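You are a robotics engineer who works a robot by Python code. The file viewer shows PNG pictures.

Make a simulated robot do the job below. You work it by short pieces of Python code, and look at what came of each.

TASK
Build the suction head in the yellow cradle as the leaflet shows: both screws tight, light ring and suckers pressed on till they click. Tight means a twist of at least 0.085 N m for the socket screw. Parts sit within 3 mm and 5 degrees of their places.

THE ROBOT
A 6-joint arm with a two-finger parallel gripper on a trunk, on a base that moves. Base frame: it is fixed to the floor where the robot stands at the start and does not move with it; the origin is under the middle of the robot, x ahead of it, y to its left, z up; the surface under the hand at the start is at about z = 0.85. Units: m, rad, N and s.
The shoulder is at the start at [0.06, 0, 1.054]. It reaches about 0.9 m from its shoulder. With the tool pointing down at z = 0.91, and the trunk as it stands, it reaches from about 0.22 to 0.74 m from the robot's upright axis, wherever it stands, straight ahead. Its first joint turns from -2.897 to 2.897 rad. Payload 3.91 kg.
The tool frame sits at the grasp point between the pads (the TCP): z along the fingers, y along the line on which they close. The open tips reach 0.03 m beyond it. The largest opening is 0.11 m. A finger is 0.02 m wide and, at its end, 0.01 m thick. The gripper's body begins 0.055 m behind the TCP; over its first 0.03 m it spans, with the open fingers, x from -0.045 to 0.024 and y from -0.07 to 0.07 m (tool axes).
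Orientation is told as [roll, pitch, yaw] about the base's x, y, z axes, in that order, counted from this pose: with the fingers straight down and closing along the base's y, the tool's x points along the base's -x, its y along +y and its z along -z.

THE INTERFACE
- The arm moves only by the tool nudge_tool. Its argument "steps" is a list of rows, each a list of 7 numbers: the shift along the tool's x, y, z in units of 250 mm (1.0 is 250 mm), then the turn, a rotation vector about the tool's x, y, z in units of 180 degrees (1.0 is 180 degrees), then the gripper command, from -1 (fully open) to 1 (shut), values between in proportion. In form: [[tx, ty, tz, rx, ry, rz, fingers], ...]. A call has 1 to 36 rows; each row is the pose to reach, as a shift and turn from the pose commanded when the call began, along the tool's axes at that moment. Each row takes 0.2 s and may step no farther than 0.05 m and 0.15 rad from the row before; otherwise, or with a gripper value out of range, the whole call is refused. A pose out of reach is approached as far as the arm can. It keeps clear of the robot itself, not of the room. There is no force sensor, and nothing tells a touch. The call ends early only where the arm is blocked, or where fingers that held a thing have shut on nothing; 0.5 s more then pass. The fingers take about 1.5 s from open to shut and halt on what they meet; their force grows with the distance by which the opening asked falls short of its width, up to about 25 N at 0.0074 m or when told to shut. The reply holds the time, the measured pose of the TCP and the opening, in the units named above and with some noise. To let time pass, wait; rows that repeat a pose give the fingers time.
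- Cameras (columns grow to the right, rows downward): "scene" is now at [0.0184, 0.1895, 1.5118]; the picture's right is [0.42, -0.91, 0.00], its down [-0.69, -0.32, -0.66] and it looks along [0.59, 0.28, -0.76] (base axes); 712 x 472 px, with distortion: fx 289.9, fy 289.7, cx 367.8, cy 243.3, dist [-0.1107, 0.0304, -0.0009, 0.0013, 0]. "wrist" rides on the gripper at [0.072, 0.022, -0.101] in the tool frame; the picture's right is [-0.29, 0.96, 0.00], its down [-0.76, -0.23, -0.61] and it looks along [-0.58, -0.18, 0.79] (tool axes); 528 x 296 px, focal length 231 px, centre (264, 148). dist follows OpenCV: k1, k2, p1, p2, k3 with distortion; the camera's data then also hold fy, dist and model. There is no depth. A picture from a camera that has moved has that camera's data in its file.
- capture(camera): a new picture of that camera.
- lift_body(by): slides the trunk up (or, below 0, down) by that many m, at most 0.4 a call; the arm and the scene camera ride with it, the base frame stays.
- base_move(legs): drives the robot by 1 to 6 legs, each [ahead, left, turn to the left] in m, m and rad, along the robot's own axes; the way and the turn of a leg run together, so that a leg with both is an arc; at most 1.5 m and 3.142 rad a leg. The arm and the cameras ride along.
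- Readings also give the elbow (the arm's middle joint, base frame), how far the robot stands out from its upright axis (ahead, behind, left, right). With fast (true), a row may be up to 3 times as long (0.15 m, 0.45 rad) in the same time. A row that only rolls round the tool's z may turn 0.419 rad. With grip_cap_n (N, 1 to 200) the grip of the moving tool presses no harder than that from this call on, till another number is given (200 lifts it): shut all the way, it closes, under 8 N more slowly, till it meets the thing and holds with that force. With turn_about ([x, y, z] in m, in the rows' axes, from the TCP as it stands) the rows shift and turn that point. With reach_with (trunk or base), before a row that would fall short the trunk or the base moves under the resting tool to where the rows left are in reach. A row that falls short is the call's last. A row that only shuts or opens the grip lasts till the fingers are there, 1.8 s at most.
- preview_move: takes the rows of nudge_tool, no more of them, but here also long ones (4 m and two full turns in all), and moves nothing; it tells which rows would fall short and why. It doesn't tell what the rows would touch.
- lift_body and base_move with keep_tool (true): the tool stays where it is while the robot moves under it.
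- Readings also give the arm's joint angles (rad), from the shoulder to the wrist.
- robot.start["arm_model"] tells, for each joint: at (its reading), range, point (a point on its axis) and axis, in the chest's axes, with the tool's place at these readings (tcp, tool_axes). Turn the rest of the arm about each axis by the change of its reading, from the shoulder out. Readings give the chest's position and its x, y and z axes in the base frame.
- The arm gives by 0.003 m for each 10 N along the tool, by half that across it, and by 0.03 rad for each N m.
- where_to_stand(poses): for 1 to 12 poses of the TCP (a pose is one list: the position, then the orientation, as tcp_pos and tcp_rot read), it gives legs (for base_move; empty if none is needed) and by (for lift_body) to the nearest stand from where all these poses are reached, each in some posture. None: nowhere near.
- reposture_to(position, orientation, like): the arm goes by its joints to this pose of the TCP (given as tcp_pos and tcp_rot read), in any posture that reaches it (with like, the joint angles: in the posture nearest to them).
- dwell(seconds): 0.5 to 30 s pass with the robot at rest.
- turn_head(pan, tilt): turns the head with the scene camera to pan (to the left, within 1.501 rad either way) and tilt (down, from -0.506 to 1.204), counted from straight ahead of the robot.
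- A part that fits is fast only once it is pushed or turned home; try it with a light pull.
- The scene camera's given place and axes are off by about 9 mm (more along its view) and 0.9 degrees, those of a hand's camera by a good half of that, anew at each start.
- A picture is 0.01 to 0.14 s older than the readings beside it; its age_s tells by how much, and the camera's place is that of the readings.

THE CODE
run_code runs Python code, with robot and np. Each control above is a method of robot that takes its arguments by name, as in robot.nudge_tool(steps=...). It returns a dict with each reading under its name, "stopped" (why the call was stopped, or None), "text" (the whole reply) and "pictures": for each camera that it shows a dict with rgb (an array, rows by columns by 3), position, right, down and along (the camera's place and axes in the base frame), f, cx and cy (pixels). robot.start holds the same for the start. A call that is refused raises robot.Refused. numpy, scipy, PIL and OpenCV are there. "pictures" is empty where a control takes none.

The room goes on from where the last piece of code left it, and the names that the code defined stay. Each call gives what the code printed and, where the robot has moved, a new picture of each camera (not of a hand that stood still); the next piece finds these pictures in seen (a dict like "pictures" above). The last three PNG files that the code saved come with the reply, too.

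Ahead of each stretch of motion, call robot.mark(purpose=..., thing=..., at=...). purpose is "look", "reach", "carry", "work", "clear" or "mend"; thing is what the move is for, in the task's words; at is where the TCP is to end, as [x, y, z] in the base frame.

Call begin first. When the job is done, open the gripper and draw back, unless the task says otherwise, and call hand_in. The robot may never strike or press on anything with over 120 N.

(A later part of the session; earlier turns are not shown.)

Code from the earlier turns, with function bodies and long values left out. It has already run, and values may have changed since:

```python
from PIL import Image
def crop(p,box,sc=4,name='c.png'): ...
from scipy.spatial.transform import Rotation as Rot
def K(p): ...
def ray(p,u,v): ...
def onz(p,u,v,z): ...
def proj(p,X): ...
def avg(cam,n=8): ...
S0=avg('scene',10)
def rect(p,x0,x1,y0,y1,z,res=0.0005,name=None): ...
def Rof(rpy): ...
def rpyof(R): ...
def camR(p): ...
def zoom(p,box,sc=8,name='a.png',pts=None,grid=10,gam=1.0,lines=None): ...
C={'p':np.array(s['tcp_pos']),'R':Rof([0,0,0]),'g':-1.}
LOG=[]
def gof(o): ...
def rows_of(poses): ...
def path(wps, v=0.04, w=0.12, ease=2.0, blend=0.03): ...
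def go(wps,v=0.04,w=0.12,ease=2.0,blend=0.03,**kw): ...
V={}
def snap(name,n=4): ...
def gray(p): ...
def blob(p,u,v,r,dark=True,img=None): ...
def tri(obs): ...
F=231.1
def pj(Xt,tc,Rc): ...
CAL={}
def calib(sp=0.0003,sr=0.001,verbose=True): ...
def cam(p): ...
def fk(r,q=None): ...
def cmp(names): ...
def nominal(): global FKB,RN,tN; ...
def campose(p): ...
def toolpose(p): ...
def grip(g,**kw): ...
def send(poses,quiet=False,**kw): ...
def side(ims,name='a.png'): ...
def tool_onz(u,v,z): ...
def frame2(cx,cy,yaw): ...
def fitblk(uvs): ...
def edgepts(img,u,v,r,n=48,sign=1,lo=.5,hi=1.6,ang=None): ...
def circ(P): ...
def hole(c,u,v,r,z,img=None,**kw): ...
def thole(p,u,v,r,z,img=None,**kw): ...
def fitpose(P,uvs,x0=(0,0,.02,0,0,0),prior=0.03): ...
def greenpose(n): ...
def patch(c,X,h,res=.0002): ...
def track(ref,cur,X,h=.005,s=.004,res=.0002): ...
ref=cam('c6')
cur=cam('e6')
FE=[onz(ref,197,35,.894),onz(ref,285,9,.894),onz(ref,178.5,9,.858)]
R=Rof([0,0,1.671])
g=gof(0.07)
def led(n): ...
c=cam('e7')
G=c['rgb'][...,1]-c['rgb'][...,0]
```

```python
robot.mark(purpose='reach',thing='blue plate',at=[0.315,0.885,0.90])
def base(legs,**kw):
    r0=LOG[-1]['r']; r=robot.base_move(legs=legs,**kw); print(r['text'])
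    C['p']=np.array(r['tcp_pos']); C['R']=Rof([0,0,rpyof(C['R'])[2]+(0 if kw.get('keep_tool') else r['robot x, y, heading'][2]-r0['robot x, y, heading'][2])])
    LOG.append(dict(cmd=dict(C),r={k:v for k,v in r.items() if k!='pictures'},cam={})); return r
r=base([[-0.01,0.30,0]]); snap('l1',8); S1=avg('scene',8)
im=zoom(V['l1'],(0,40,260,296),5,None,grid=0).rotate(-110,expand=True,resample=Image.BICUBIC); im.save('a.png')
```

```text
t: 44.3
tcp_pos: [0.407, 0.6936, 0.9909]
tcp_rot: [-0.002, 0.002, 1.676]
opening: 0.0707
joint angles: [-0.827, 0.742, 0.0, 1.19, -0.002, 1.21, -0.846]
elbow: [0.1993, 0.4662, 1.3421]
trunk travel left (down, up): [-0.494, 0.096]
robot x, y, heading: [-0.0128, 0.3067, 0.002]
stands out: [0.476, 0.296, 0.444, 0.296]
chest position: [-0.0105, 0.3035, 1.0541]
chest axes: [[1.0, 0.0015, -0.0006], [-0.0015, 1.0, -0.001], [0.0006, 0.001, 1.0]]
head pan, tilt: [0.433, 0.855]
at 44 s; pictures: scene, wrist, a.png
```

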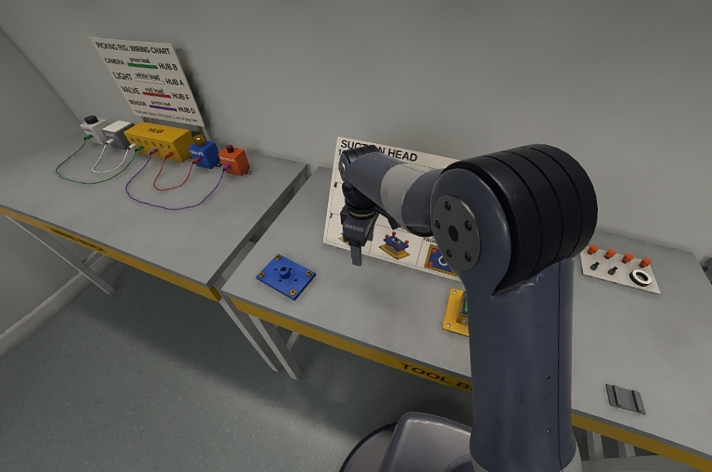

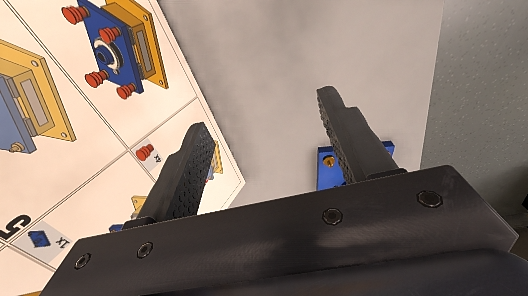

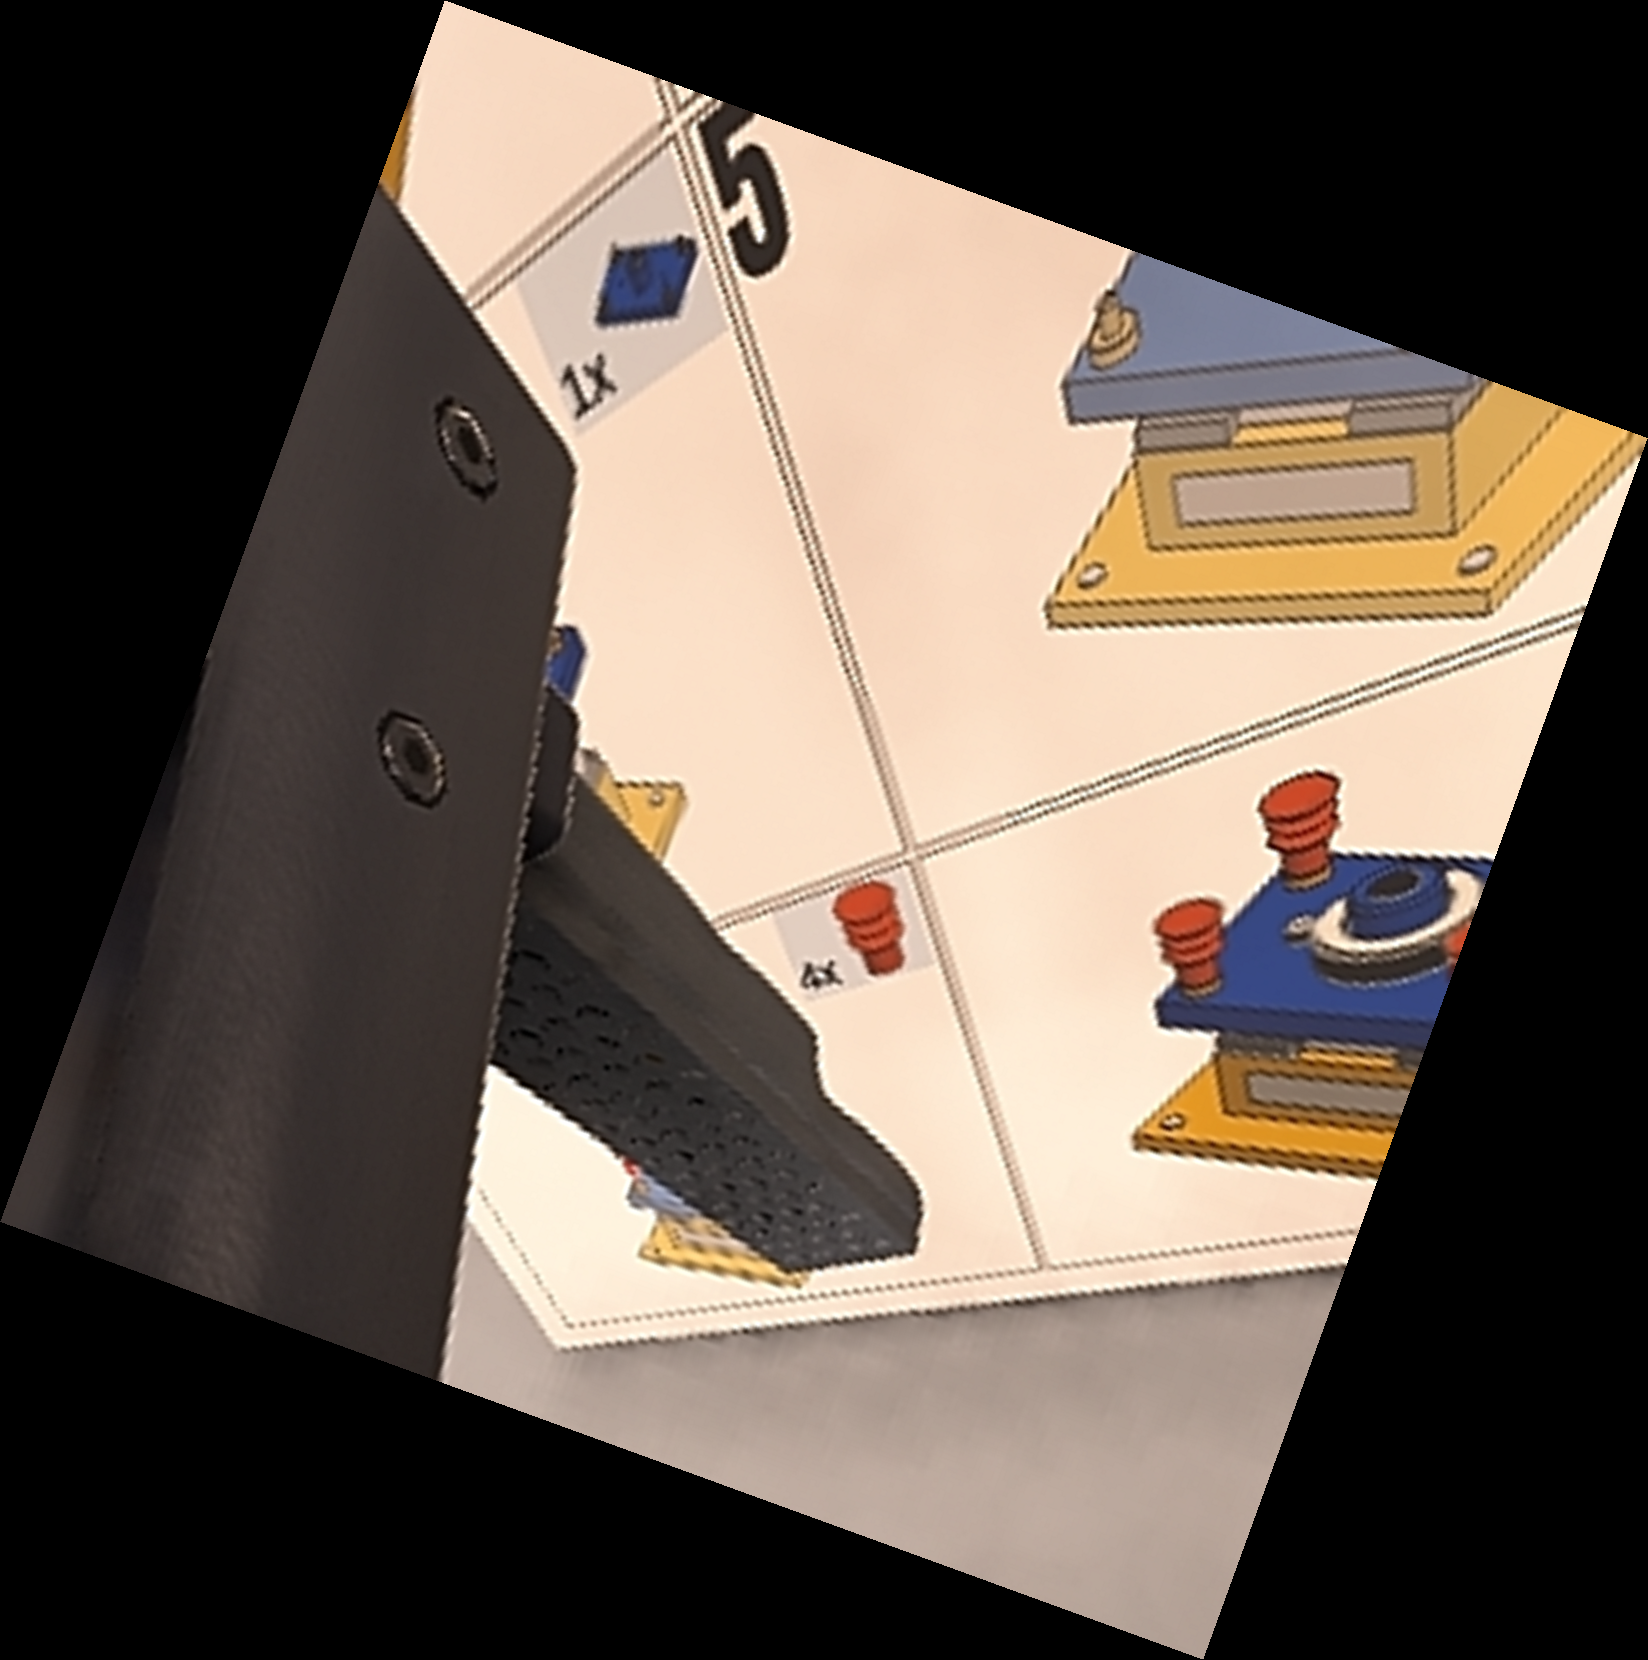

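```python
print(onz(cam('l1'),318,147,.861),onz(cam('l1'),393,141,.861))
r=go([([0.313,0.885,0.975],1.49,-1.)],v=0.035,ease=3); snap('p1'); S2=avg('scene',8)
zoom(V['p1'],(170,0,370,175),6,'a.png',gam=.7)
crop(S2,(310,125,500,295),7,'b.png')
```

```text
[0.3591 0.8038 0.861 ] [0.2698 0.8119 0.861 ]
t 46.6 cmd [0.313 0.885 0.975] [0.   0.   1.49] meas [0.3129, 0.886, 0.9725] [-0.002, 0.006, 1.492] open 0.1084 stopped None
at 47 s; pictures: scene, wrist, a.png, b.png
```

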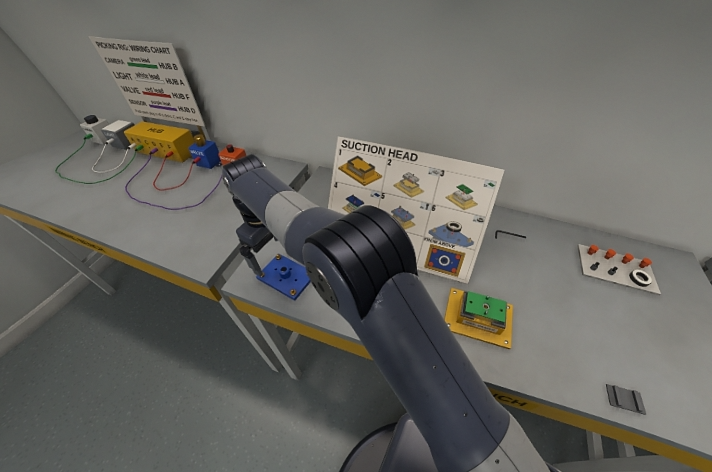

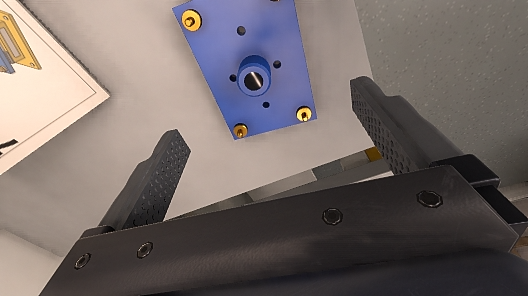

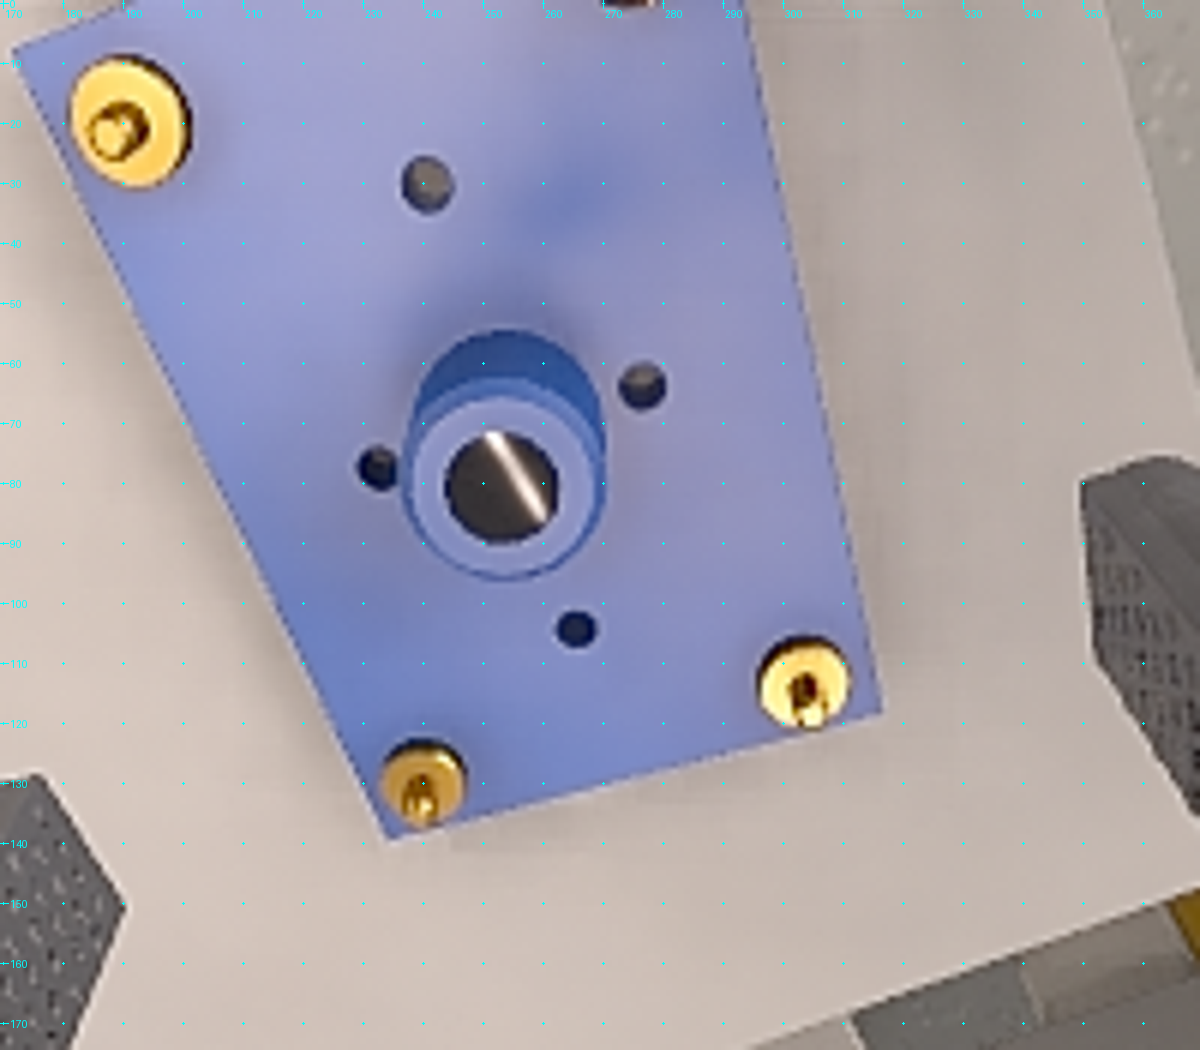

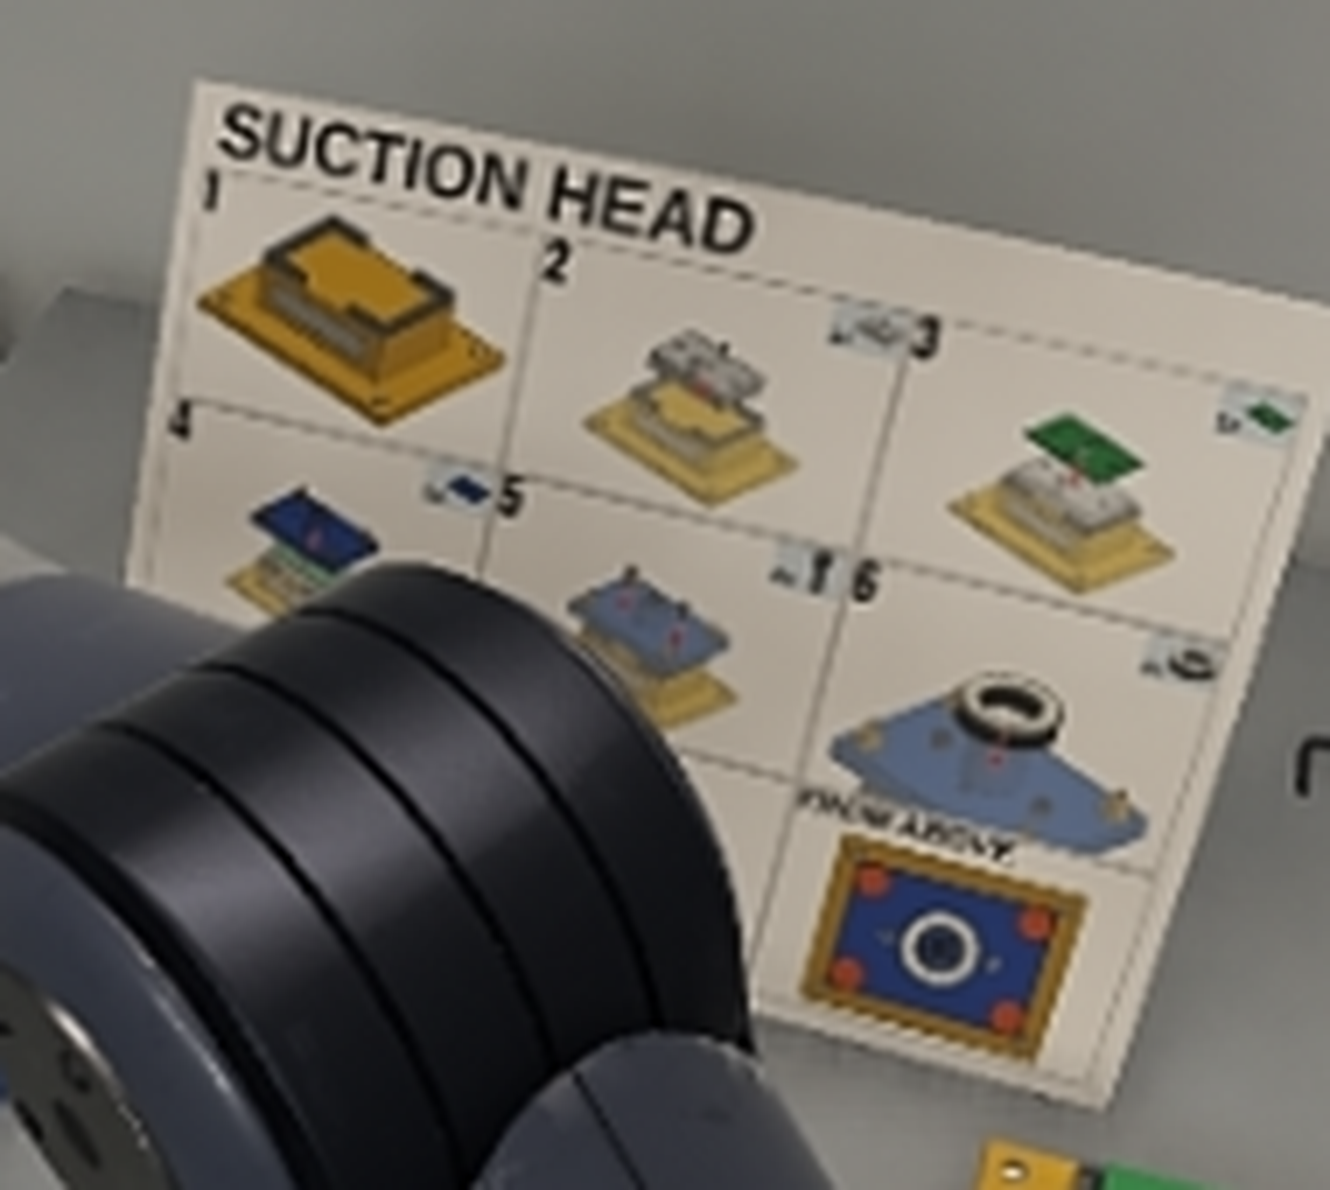

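```python
c=cam('p1'); B=c['rgb'][...,2]
for z in(.859,.863):
    H=[hole(c,u,v,r_,z,B,lo=.6,hi=1.4)[0] for u,v,r_ in [(240.8,30.2,4.7),(265.5,104.3,3.3),(232.5,77.7,3.7),(276.5,63.8,4)]]
    print(z,H,np.linalg.norm(H[1][:2]-H[0][:2]),np.arctan2(*(H[1]-H[0])[1::-1]),(H[0]+H[1])/2)
    Q=[onz(c,*uv,z) for uv in[(171.3,7.6),(234,139.7),(316.6,118.2)]]; print(Q,np.linalg.norm(Q[1]-Q[0]),np.linalg.norm(Q[2]-Q[1]))
print(c['t'],rpyof(c['R']))
zoom(V['l1'],(305,130,405,195),10,'a.png',gam=.7)
```

```text
0.859 [array([0.3172, 0.8471, 0.0036]), array([0.3227, 0.9178, 0.0034]), array([0.3413, 0.8807, 0.0034]), array([0.2988, 0.884 , 0.0036])] 0.0708910517821735 1.492244271598363 [0.3199 0.8825 0.0035]
[array([0.361 , 0.8122, 0.859 ]), array([0.3717, 0.9455, 0.859 ]), array([0.2789, 0.9523, 0.859 ])] 0.13365751803977818 0.09309432558589166
0.863 [array([0.3165, 0.8466, 0.0036]), array([0.322 , 0.9159, 0.0033]), array([0.3402, 0.8795, 0.0033]), array([0.2985, 0.8828, 0.0035])] 0.06954562644741757 1.4922449537529325 [0.3193 0.8812 0.0034]
[array([0.3596, 0.8123, 0.863 ]), array([0.37 , 0.943, 0.863]), array([0.2789, 0.9497, 0.863 ])] 0.13112109348337692 0.09132767050400248
[0.3134 0.8864 0.9731] [-0.0025  0.005   1.4906]
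at 47 s; pictures: a.png
```

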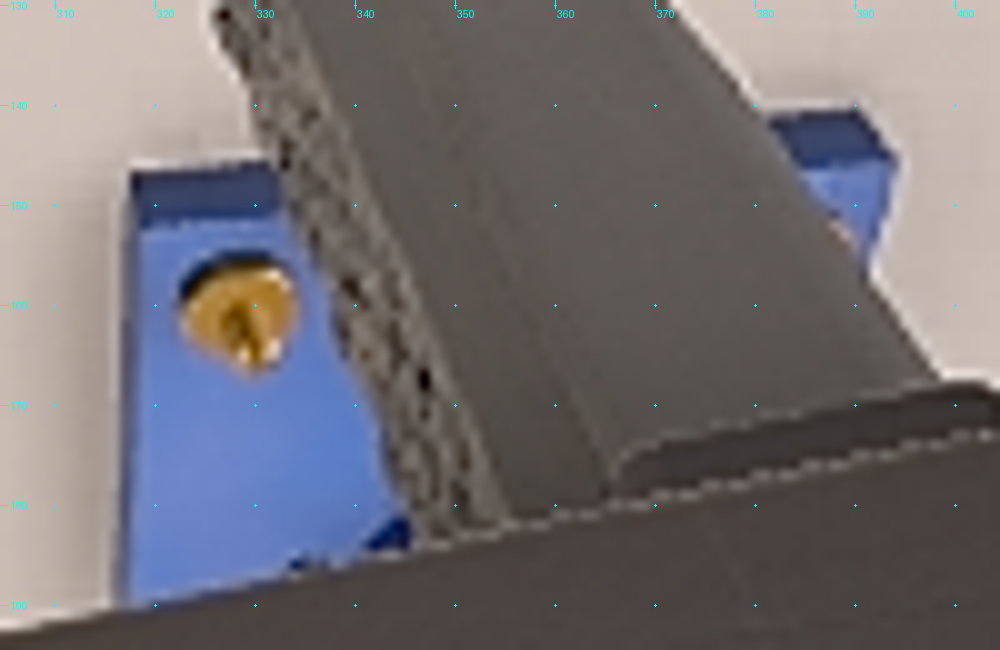

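```python
r=go([([0.3193,0.881,0.92],1.492,None),([0.3193,0.881,0.8838],1.492,None)],v=0.02,ease=3,blend=0.015); snap('p2')
def bluepose(n,guess=(0,0,.022,0,0,0)):
    p=V[n]; B=p['rgb'][...,2]-0.5*p['rgb'][...,0]; uv=[]; P=np.array([[.03515,0,0],[0,-.0211,0],[0,.0211,0]]); x=np.array(guess,float)
    for it in range(2):
        uv=[]
        for X in P@Rot.from_rotvec(x[3:]).as_matrix().T+x[:3]:
            u,v=pj(X,CAL['tc'],CAL['Rc'])[0]; r_=.0034*F/((X-CAL['tc'])@CAL['Rc'][:,2])
            if it==0: u,v=blob(p,u,v,r_*1.7,img=B)
            h=thole(p,u,v,r_,x[2],B,lo=.65,hi=1.35); uv.append(pj([h[0],h[1],x[2]],CAL['tc'],CAL['Rc'])[0])
        x,e=fitpose(P,np.array(uv),prior=.005)
    return x,e
print(bluepose('p2'),toolpose(V['p2'])[0])
```

```text
t 48.5 cmd [0.3193 0.881  0.8838] [0.    0.    1.492] meas [0.32, 0.8829, 0.8819] [-0.002, 0.004, 1.492] open 0.1084 stopped None
(array([ 0.0004,  0.0012,  0.0211, -0.0001, -0.0003, -0.0023]), array([ 0.01,  0.05, -0.06, -0.02,  0.04, -0.04])) [0.3195 0.8826 0.8829]
at 49 s; pictures: scene, wrist
```

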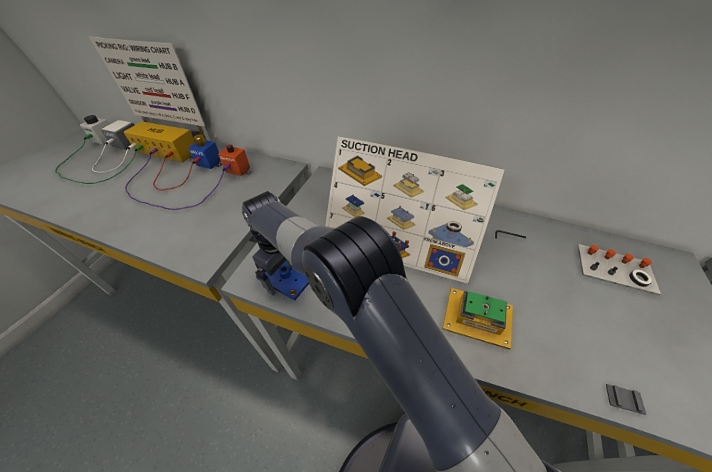

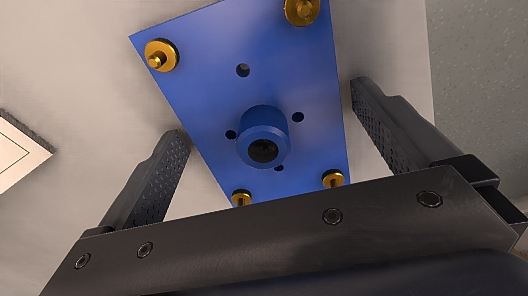

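```python
r=grip(1.0); snap('p3'); print(bluepose('p3'))
robot.mark(purpose='carry',thing='blue plate onto the green plate',at=[0.4176,0.387,0.939])
r=go([([0.321,0.875,0.905],None,None)],v=0.012); snap('p4'); print(bluepose('p4'))
```

```text
t 49.7 cmd [0.3193 0.881  0.8838] [0.    0.    1.492] meas [0.3202, 0.8828, 0.8821] [-0.001, 0.006, 1.492] open 0.0921 stopped None
(array([ 0.0001,  0.0001,  0.0212,  0.0003, -0.0003, -0.0008]), array([-0.02,  0.04, -0.03, -0.05,  0.05,  0.  ]))
t 50.8 cmd [0.321 0.875 0.905] [0.    0.    1.492] meas [0.3216, 0.875, 0.9046] [0.0, 0.008, 1.491] open 0.0921 stopped None
(array([ 0.    ,  0.0001,  0.0212,  0.0002, -0.0002, -0.0011]), array([-0.01,  0.02, -0.01, -0.03,  0.03,  0.01]))
at 51 s; pictures: scene, wrist
```

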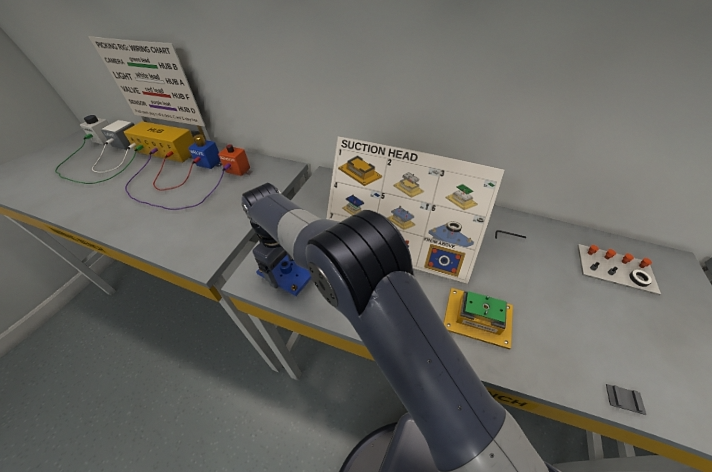

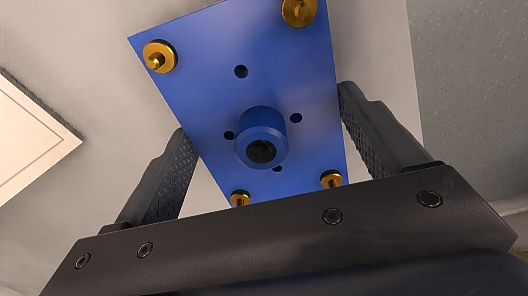

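```python
r=go([([0.385,0.56,0.968],1.62,None),([0.415,0.40,0.968],1.671,None),([0.4176,0.3862,0.956],1.671,None)],v=0.027,ease=4,blend=0.02); snap('p5'); print(bluepose('p5'))
cur=cam('p5'); print(cur['t'],rpyof(cur['R']))
side([zoom(V[n],(30,100,210,230),4,None,gam=.8,grid=20) for n in('e6','p5')])
zoom(V['p5'],(110,0,440,200),4,'b.png',gam=.7,grid=20)
```

```text
t 56.4 cmd [0.4176 0.3862 0.956 ] [0.    0.    1.671] meas [0.4169, 0.3894, 0.9547] [0.0, 0.0, 1.669] open 0.0921 stopped None
(array([ 0.    ,  0.0001,  0.0213,  0.0002, -0.0002, -0.0009]), array([-0.01,  0.03, -0.02, -0.04,  0.03,  0.  ]))
[0.4161 0.3888 0.9544] [ 0.0006 -0.0011  1.6689]
at 56 s; pictures: scene, wrist, a.png, b.png
```

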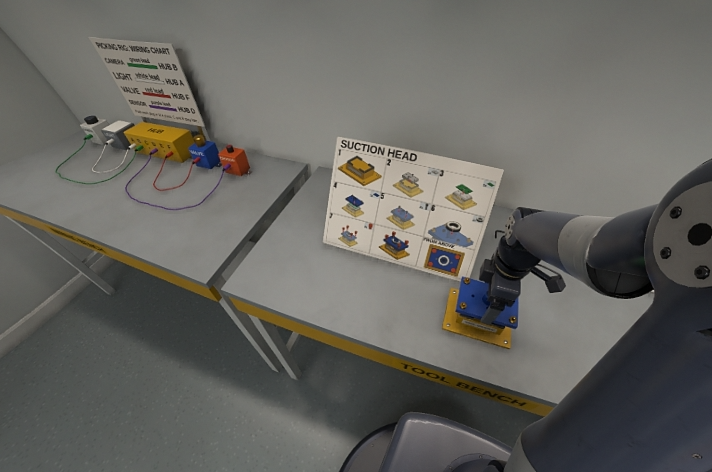

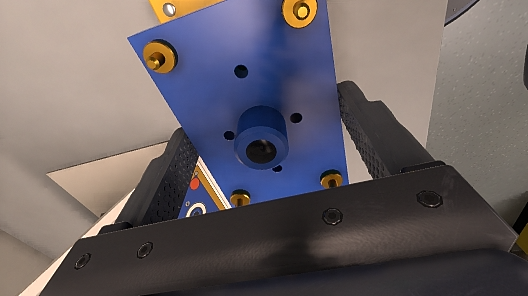

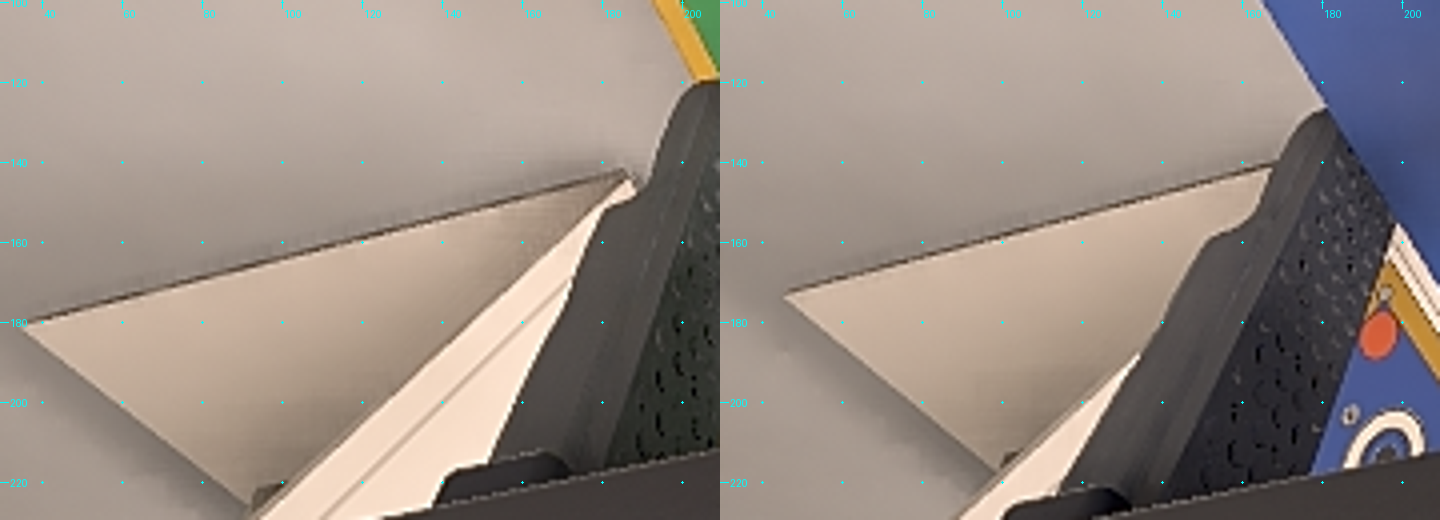

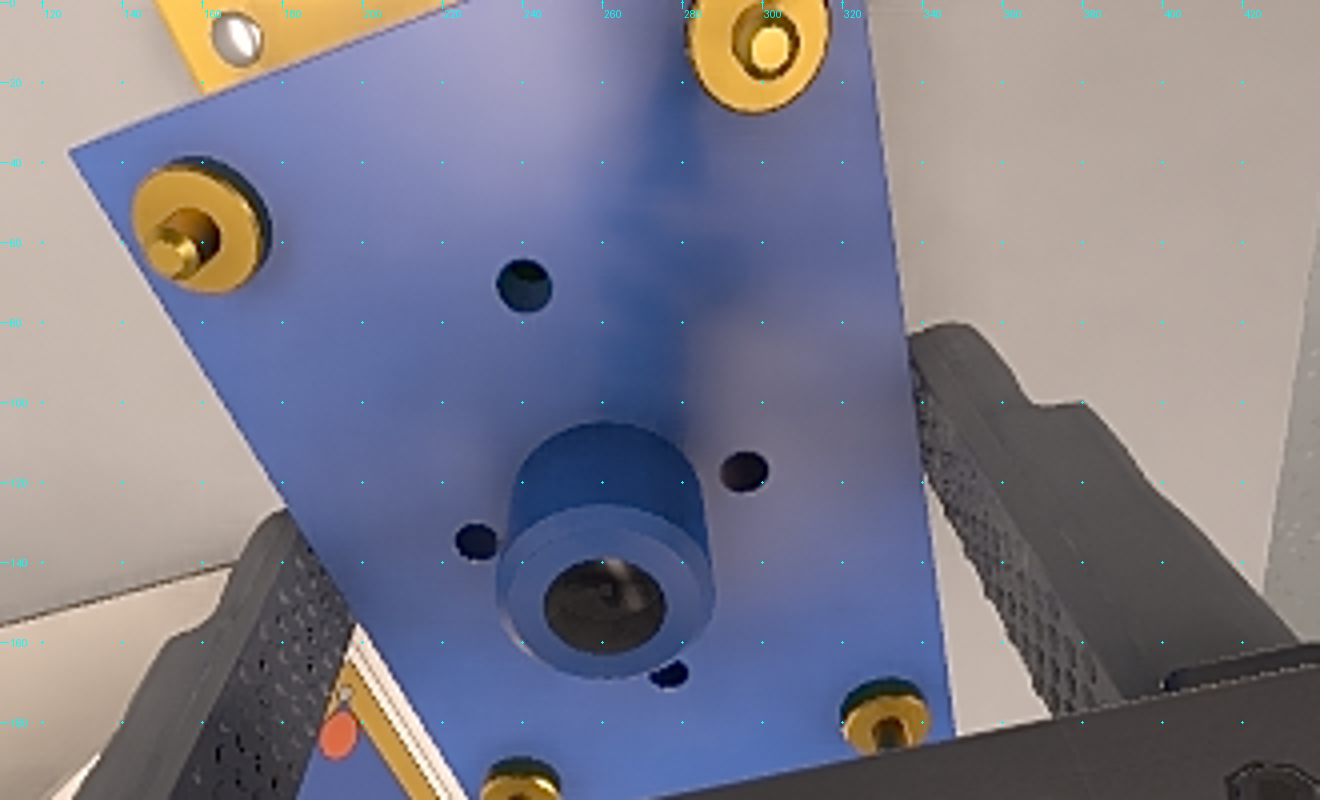

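```python
BOLT=FE[2]; LC=onz(ref,59,166,.853)
def blueoff(n):
    cur=cam(n); d,q,_=track(ref,cur,BOLT,.0065,.005); d2=track(ref,cur,LC,.012,.006,.0005)
    pc=cur['t']+cur['R']@[0,.0001,.031]; off=np.array([.4176,.3862])+d-pc[:2]
    print(n,'bolt',d,q,'leaflet',d2[:2],'plate bottom',pc,'need',off,'yaw',rpyof(cur['R'])); return off
for n in('e4','e5','e6'): blueoff(n)
off=blueoff('p5')
```

```text
e4 bolt [-0.0005  0.    ] 0.79621696 leaflet (array([-0.0008,  0.0001]), np.float32(0.9615633)) plate bottom [0.4177 0.3892 0.9326] need [-0.0006 -0.003 ] yaw [-0.002  -0.0005  1.6662]
e5 bolt [-0.0009  0.0001] 0.97008175 leaflet (array([-0.0005,  0.0003]), np.float32(0.961974)) plate bottom [0.4165 0.3865 0.9175] need [ 0.0002 -0.0002] yaw [-0.0015  0.0001  1.6651]
e6 bolt [0.0004 0.0004] 0.9613414 leaflet (array([0.0003, 0.0003]), np.float32(0.9787223)) plate bottom [0.4176 0.3885 0.9091] need [ 0.0005 -0.002 ] yaw [-0.001   0.0012  1.6742]
p5 bolt [-0.001   0.0012] 0.8975317 leaflet (array([-0.0017,  0.0009]), np.float32(0.9641717)) plate bottom [0.416  0.3889 0.9234] need [ 0.0006 -0.0015] yaw [ 0.0006 -0.0011  1.6689]
at 56 s; pictures: none, as the robot has not moved
```

```python
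R=Rof([0,0,1.672]); xy=C['p'][:2]+off
r=send([([*xy,z],R,1) for z in(0.9545,0.953)]); snap('p6'); off=blueoff('p6')
```

```text
t 57.1 cmd [0.4182 0.3847 0.953 ] [0.    0.    1.672] meas [0.4177, 0.3852, 0.9516] [0.0, 0.0, 1.669] open 0.0921 stopped None
p6 bolt [-0.0003 -0.0003] 0.6515382 leaflet (array([-0.0015, -0.001 ]), np.float32(0.9758667)) plate bottom [0.4174 0.3856 0.9202] need [-0.0001  0.0003] yaw [ 0.0011 -0.0004  1.668 ]
at 57 s; pictures: scene, wrist
```

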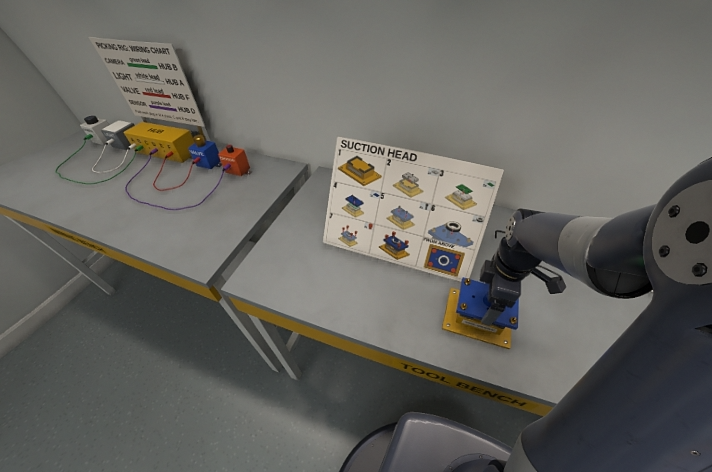

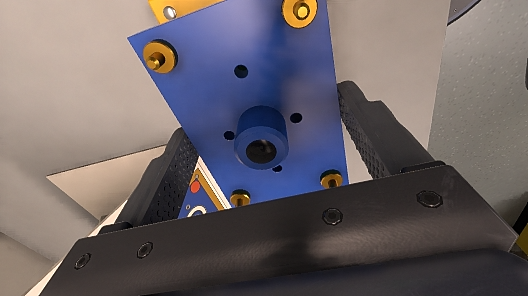

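```python
xy=C['p'][:2]+[-.0003,.0001]
r=send([([*xy,z],R,1) for z in(0.9515,0.95,0.9485,0.947,0.9455)]); snap('p7'); print(bluepose('p7')); blueoff('p7')
```

```text
t 58.6 cmd [0.4179 0.3848 0.9455] [0.    0.    1.672] meas [0.4182, 0.3858, 0.9452] [0.0, -0.004, 1.669] open 0.0921 stopped None
(array([-0.0001,  0.    ,  0.0217,  0.0001, -0.0001, -0.0023]), array([-0.01,  0.02, -0.01, -0.02,  0.02, -0.  ]))
p7 bolt [0.0002 0.0012] 0.6167006 leaflet (array([0.0013, 0.0019]), np.float32(0.96334076)) plate bottom [0.4173 0.3867 0.9142] need [0.0004 0.0007] yaw [-0.0006 -0.0038  1.669 ]
at 59 s; pictures: scene, wrist
```

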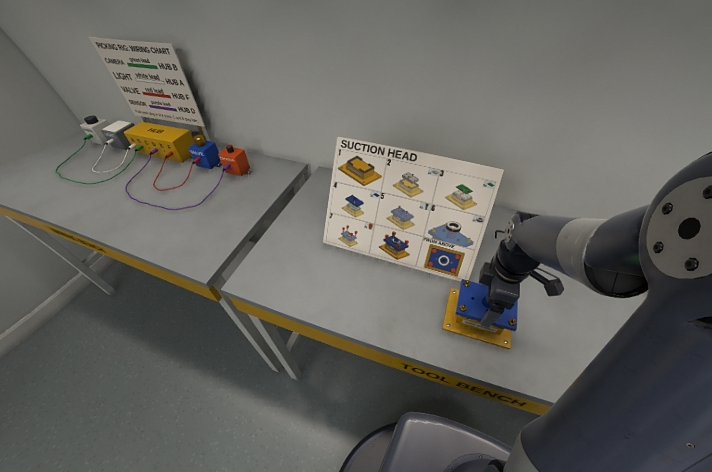

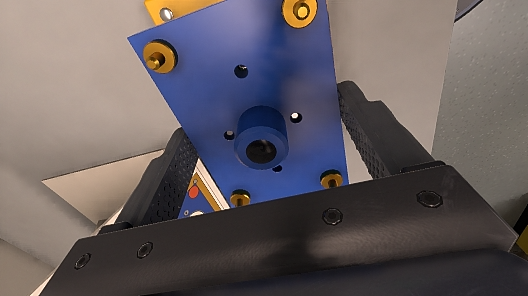

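```python
xy=C['p'][:2]+[0,.0004]
r=send([([*xy,z],R,1) for z in(0.943,0.9405,0.9385)]); snap('p8'); cmp(['p8'])
zoom(V['p8'],(110,0,440,220),4,'b.png',gam=.7,grid=20)
```

```text
t 59.4 cmd [0.4179 0.3852 0.9385] [0.    0.    1.672] meas [0.4179, 0.3865, 0.9426] [-0.001, 0.002, 1.671] open 0.0921 stopped None
p8 
 cmd [0.4179 0.3852 0.9385] [0.    0.    1.672] 
 tcp [0.4179, 0.3865, 0.9426] [-0.001, 0.002, 1.671] 
 cam [0.4183 0.3871 0.9417] [-0.0016  0.0032  1.6707] 
 fk  [0.4178 0.3858 0.9413] [-0.0017  0.0038  1.6695] 0.056
at 59 s; pictures: scene, wrist, b.png
```

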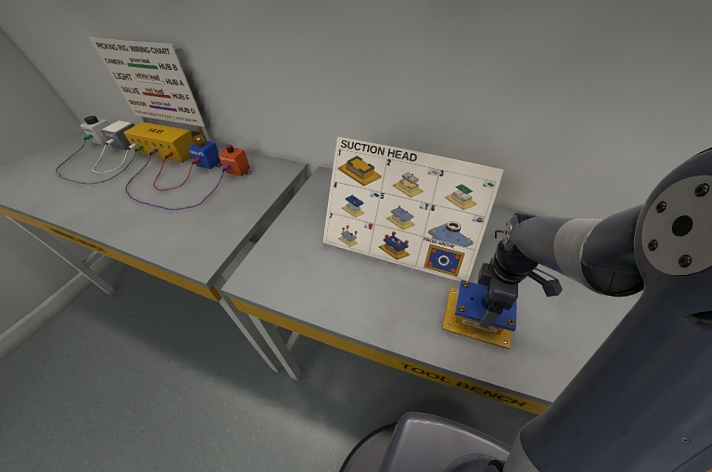

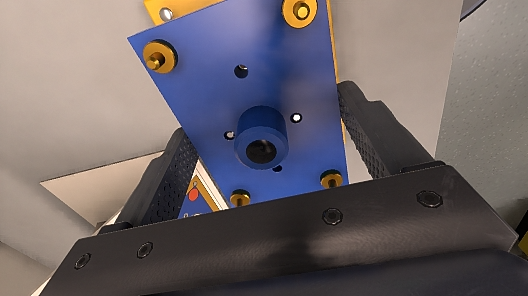

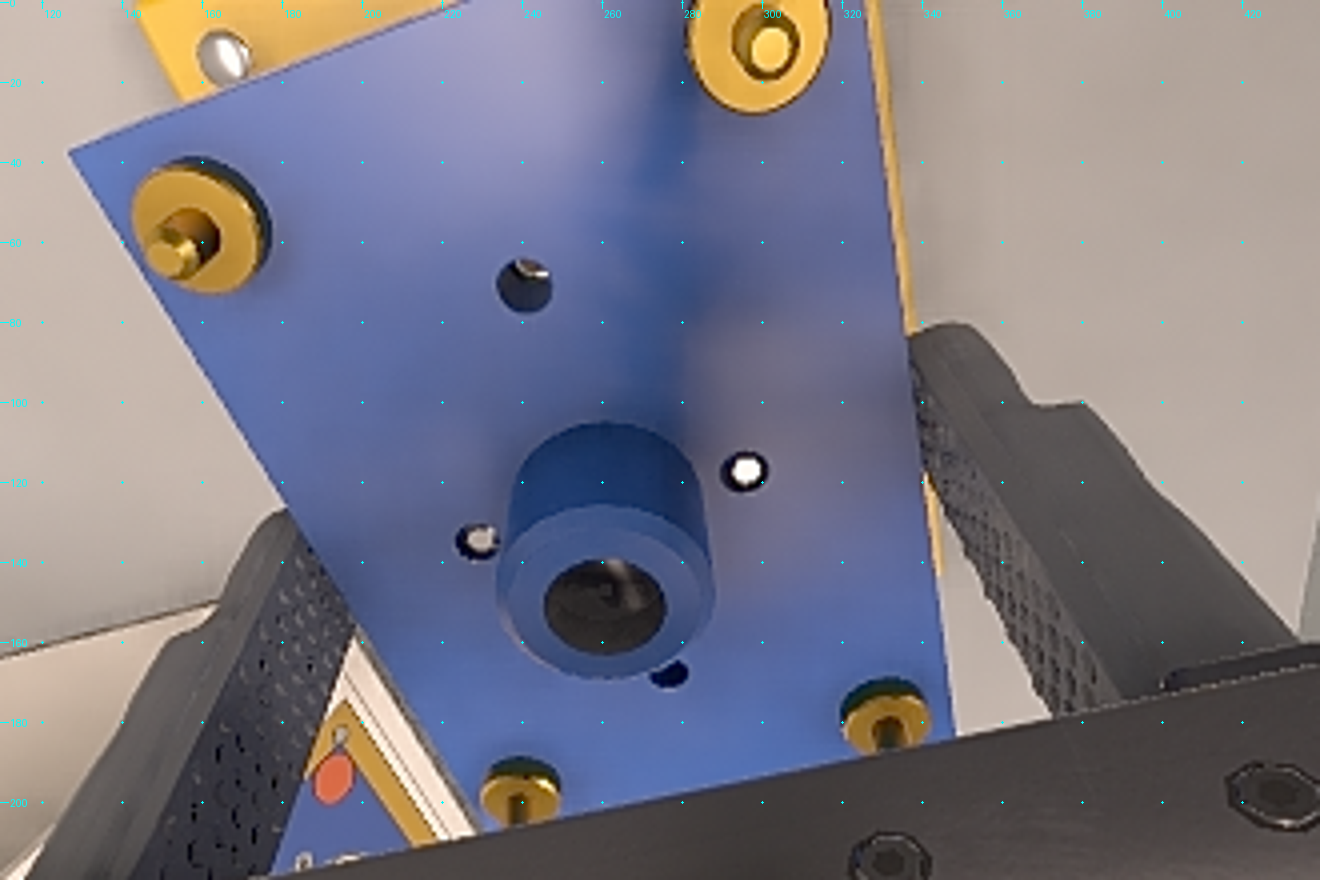

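```python
robot.mark(purpose='clear',thing='blue plate',at=[0.418,0.375,1.01])
r=send([([*xy,0.9415],R,-1)]*3+[([*xy,z],R,-1) for z in(0.948,0.965,0.988)]+[([xy[0],xy[1]-.006,1.003],R,-1),([xy[0],xy[1]-.016,1.008],R,-1)]); snap('b1')
zoom(V['b1'],(140,0,360,185),6,'a.png',gam=.7)
c=cam('b1'); print(track(ref,c,BOLT,.0065,.005),track(ref,c,LC,.012,.006,.0005))
```

```text
t 61.5 cmd [0.4179 0.3692 1.008 ] [0.    0.    1.672] meas [0.4157, 0.3712, 1.0083] [-0.001, 0.002, 1.671] open 0.1097 stopped None
(array([-0.0001,  0.001 ]), np.float32(0.9282112), array([195.3261,  21.9803])) (array([0.0002, 0.0011]), np.float32(0.9557331), array([ 83.677, 156.338]))
at 61 s; pictures: scene, wrist, a.png
```

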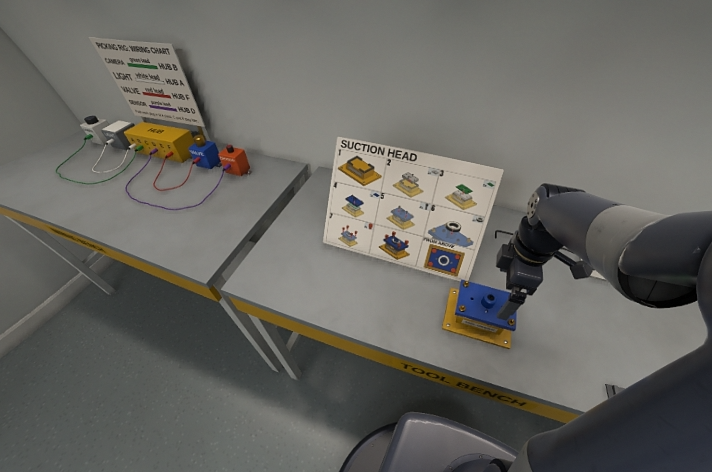

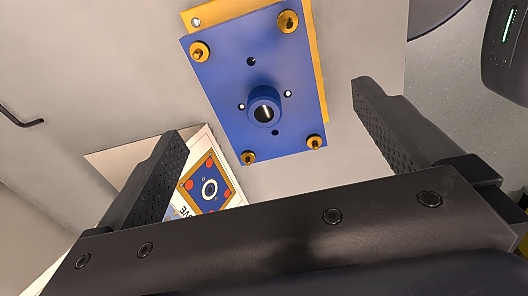

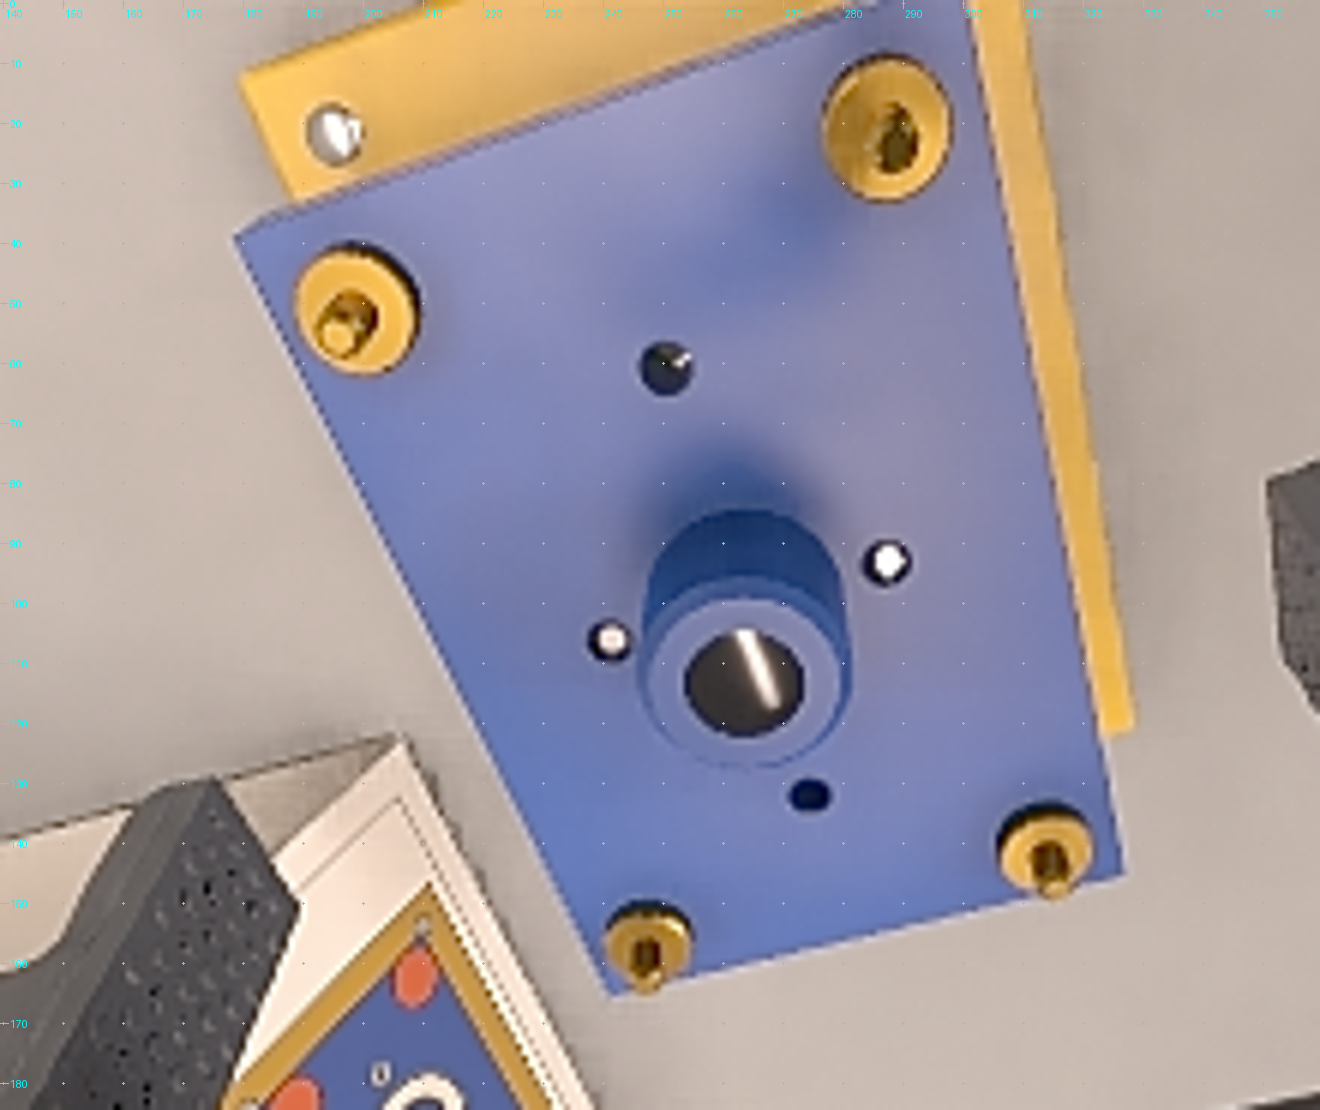

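```python
c=cam('b1'); B=c['rgb'][...,2]
for z in(.918,.920):
    H=[hole(c,u,v,r_,z,B,lo=.75,hi=1.4)[0] for u,v,r_ in [(250.5,60.8,4.6),(274.5,132,3.3),(241,106.2,3.7),(287.3,93.2,4)]]
    print(z,H,np.linalg.norm(H[1][:2]-H[0][:2]),np.arctan2(*(H[1]-H[0])[1::-1]),(H[0]+H[1])/2)
    Q=[onz(c,*uv,z) for uv in[(178.3,38.8),(241.3,165.7),(327,145.2)]]; print(np.linalg.norm(Q[1]-Q[0]),np.linalg.norm(Q[2]-Q[1]))
# in-hand geometry (plate top at tool z .0213)
for h in(.002,.003,.004): print('flange',h,[tool_onz(*uv,.0213-h) for uv in[(159,56.5),(299,9),(239.5,199),(331,179.7)]])
for h in(.010,.012,.014): print('tip',h,[tool_onz(*uv,.0213-h) for uv in[(152.7,64),(302,11.5)]],[onz(c,*uv,.919+h) for uv in[(195.5,55.5),(247.3,163),(315.5,147)]])
for h in(.020,.022,.024,.026): print('boss',h,thole(V['p8'],260.5,151,13.5,.0213-h,V['p8']['rgb'][...,2],lo=.7,hi=1.3))
print('boss foot',tool_onz(258,104.7,.0213))
zoom(V['b1'],(0,85,70,145),14,'a.png')
zoom(S2,(485,220,540,250),20,'b.png')
zoom(S2,(570,235,670,300),12,'c.png')
for P in ([[0.785,-0.045,0.89,0,0,0],[0.418,0.42,0.95,0,0,0],[0.75,0.36,0.882,0,0,1.6]],): print(robot.where_to_stand(poses=P)['text'])
```

```text
0.918 [array([0.4218, 0.3527, 0.0035]), array([0.4147, 0.4234, 0.0035]), array([0.4392, 0.3901, 0.0037]), array([0.3969, 0.3857, 0.0037])] 0.07111035831726883 1.6715517892123288 [0.4182 0.3881 0.0035]
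0.13440473731379649 0.09311753652596176
0.92 [array([0.4216, 0.3521, 0.0035]), array([0.4145, 0.4221, 0.0034]), array([0.4387, 0.3891, 0.0036]), array([0.3969, 0.3848, 0.0036])] 0.07035073727260588 1.6715524779515414 [0.418  0.3871 0.0035]
0.1329690353820591 0.0921228615633015
flange 0.002 [array([ 0.0542, -0.0349,  0.0193]), array([0.0538, 0.0341, 0.0193]), array([-0.0566, -0.0352,  0.0193]), array([-0.056 ,  0.0344,  0.0193])]
flange 0.003 [array([ 0.0544, -0.0344,  0.0183]), array([0.054 , 0.034 , 0.0183]), array([-0.0555, -0.0347,  0.0183]), array([-0.0548,  0.0343,  0.0183])]
flange 0.004 [array([ 0.0545, -0.0339,  0.0173]), array([0.0541, 0.0339, 0.0173]), array([-0.0544, -0.0342,  0.0173]), array([-0.0537,  0.0342,  0.0173])]
tip 0.01 [array([ 0.0534, -0.0355,  0.0113]), array([0.0539, 0.0344, 0.0113])] [array([0.4594, 0.3376, 0.929 ]), array([0.4473, 0.4479, 0.929 ]), array([0.378 , 0.4408, 0.929 ])]
tip 0.012 [array([ 0.0537, -0.0344,  0.0093]), array([0.0542, 0.0342, 0.0093])] [array([0.4587, 0.3372, 0.931 ]), array([0.4468, 0.4462, 0.931 ]), array([0.3783, 0.4392, 0.931 ])]
tip 0.014 [array([ 0.054 , -0.0333,  0.0073]), array([0.0545, 0.034 , 0.0073])] [array([0.4581, 0.3367, 0.933 ]), array([0.4462, 0.4445, 0.933 ]), array([0.3785, 0.4375, 0.933 ])]
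boss 0.02 [-0.0032 -0.0011  0.0084]
boss 0.022 [-0.0017 -0.0006  0.0082]
boss 0.024 [-0.0001 -0.      0.008 ]
boss 0.026 [0.0014 0.0005 0.0078]
boss foot [0.0145 0.0027 0.0213]
legs: [[0.15, -0.15, 0.0]]
by: -0.2
at 61 s; pictures: scene, wrist, a.png, b.png, c.png
```

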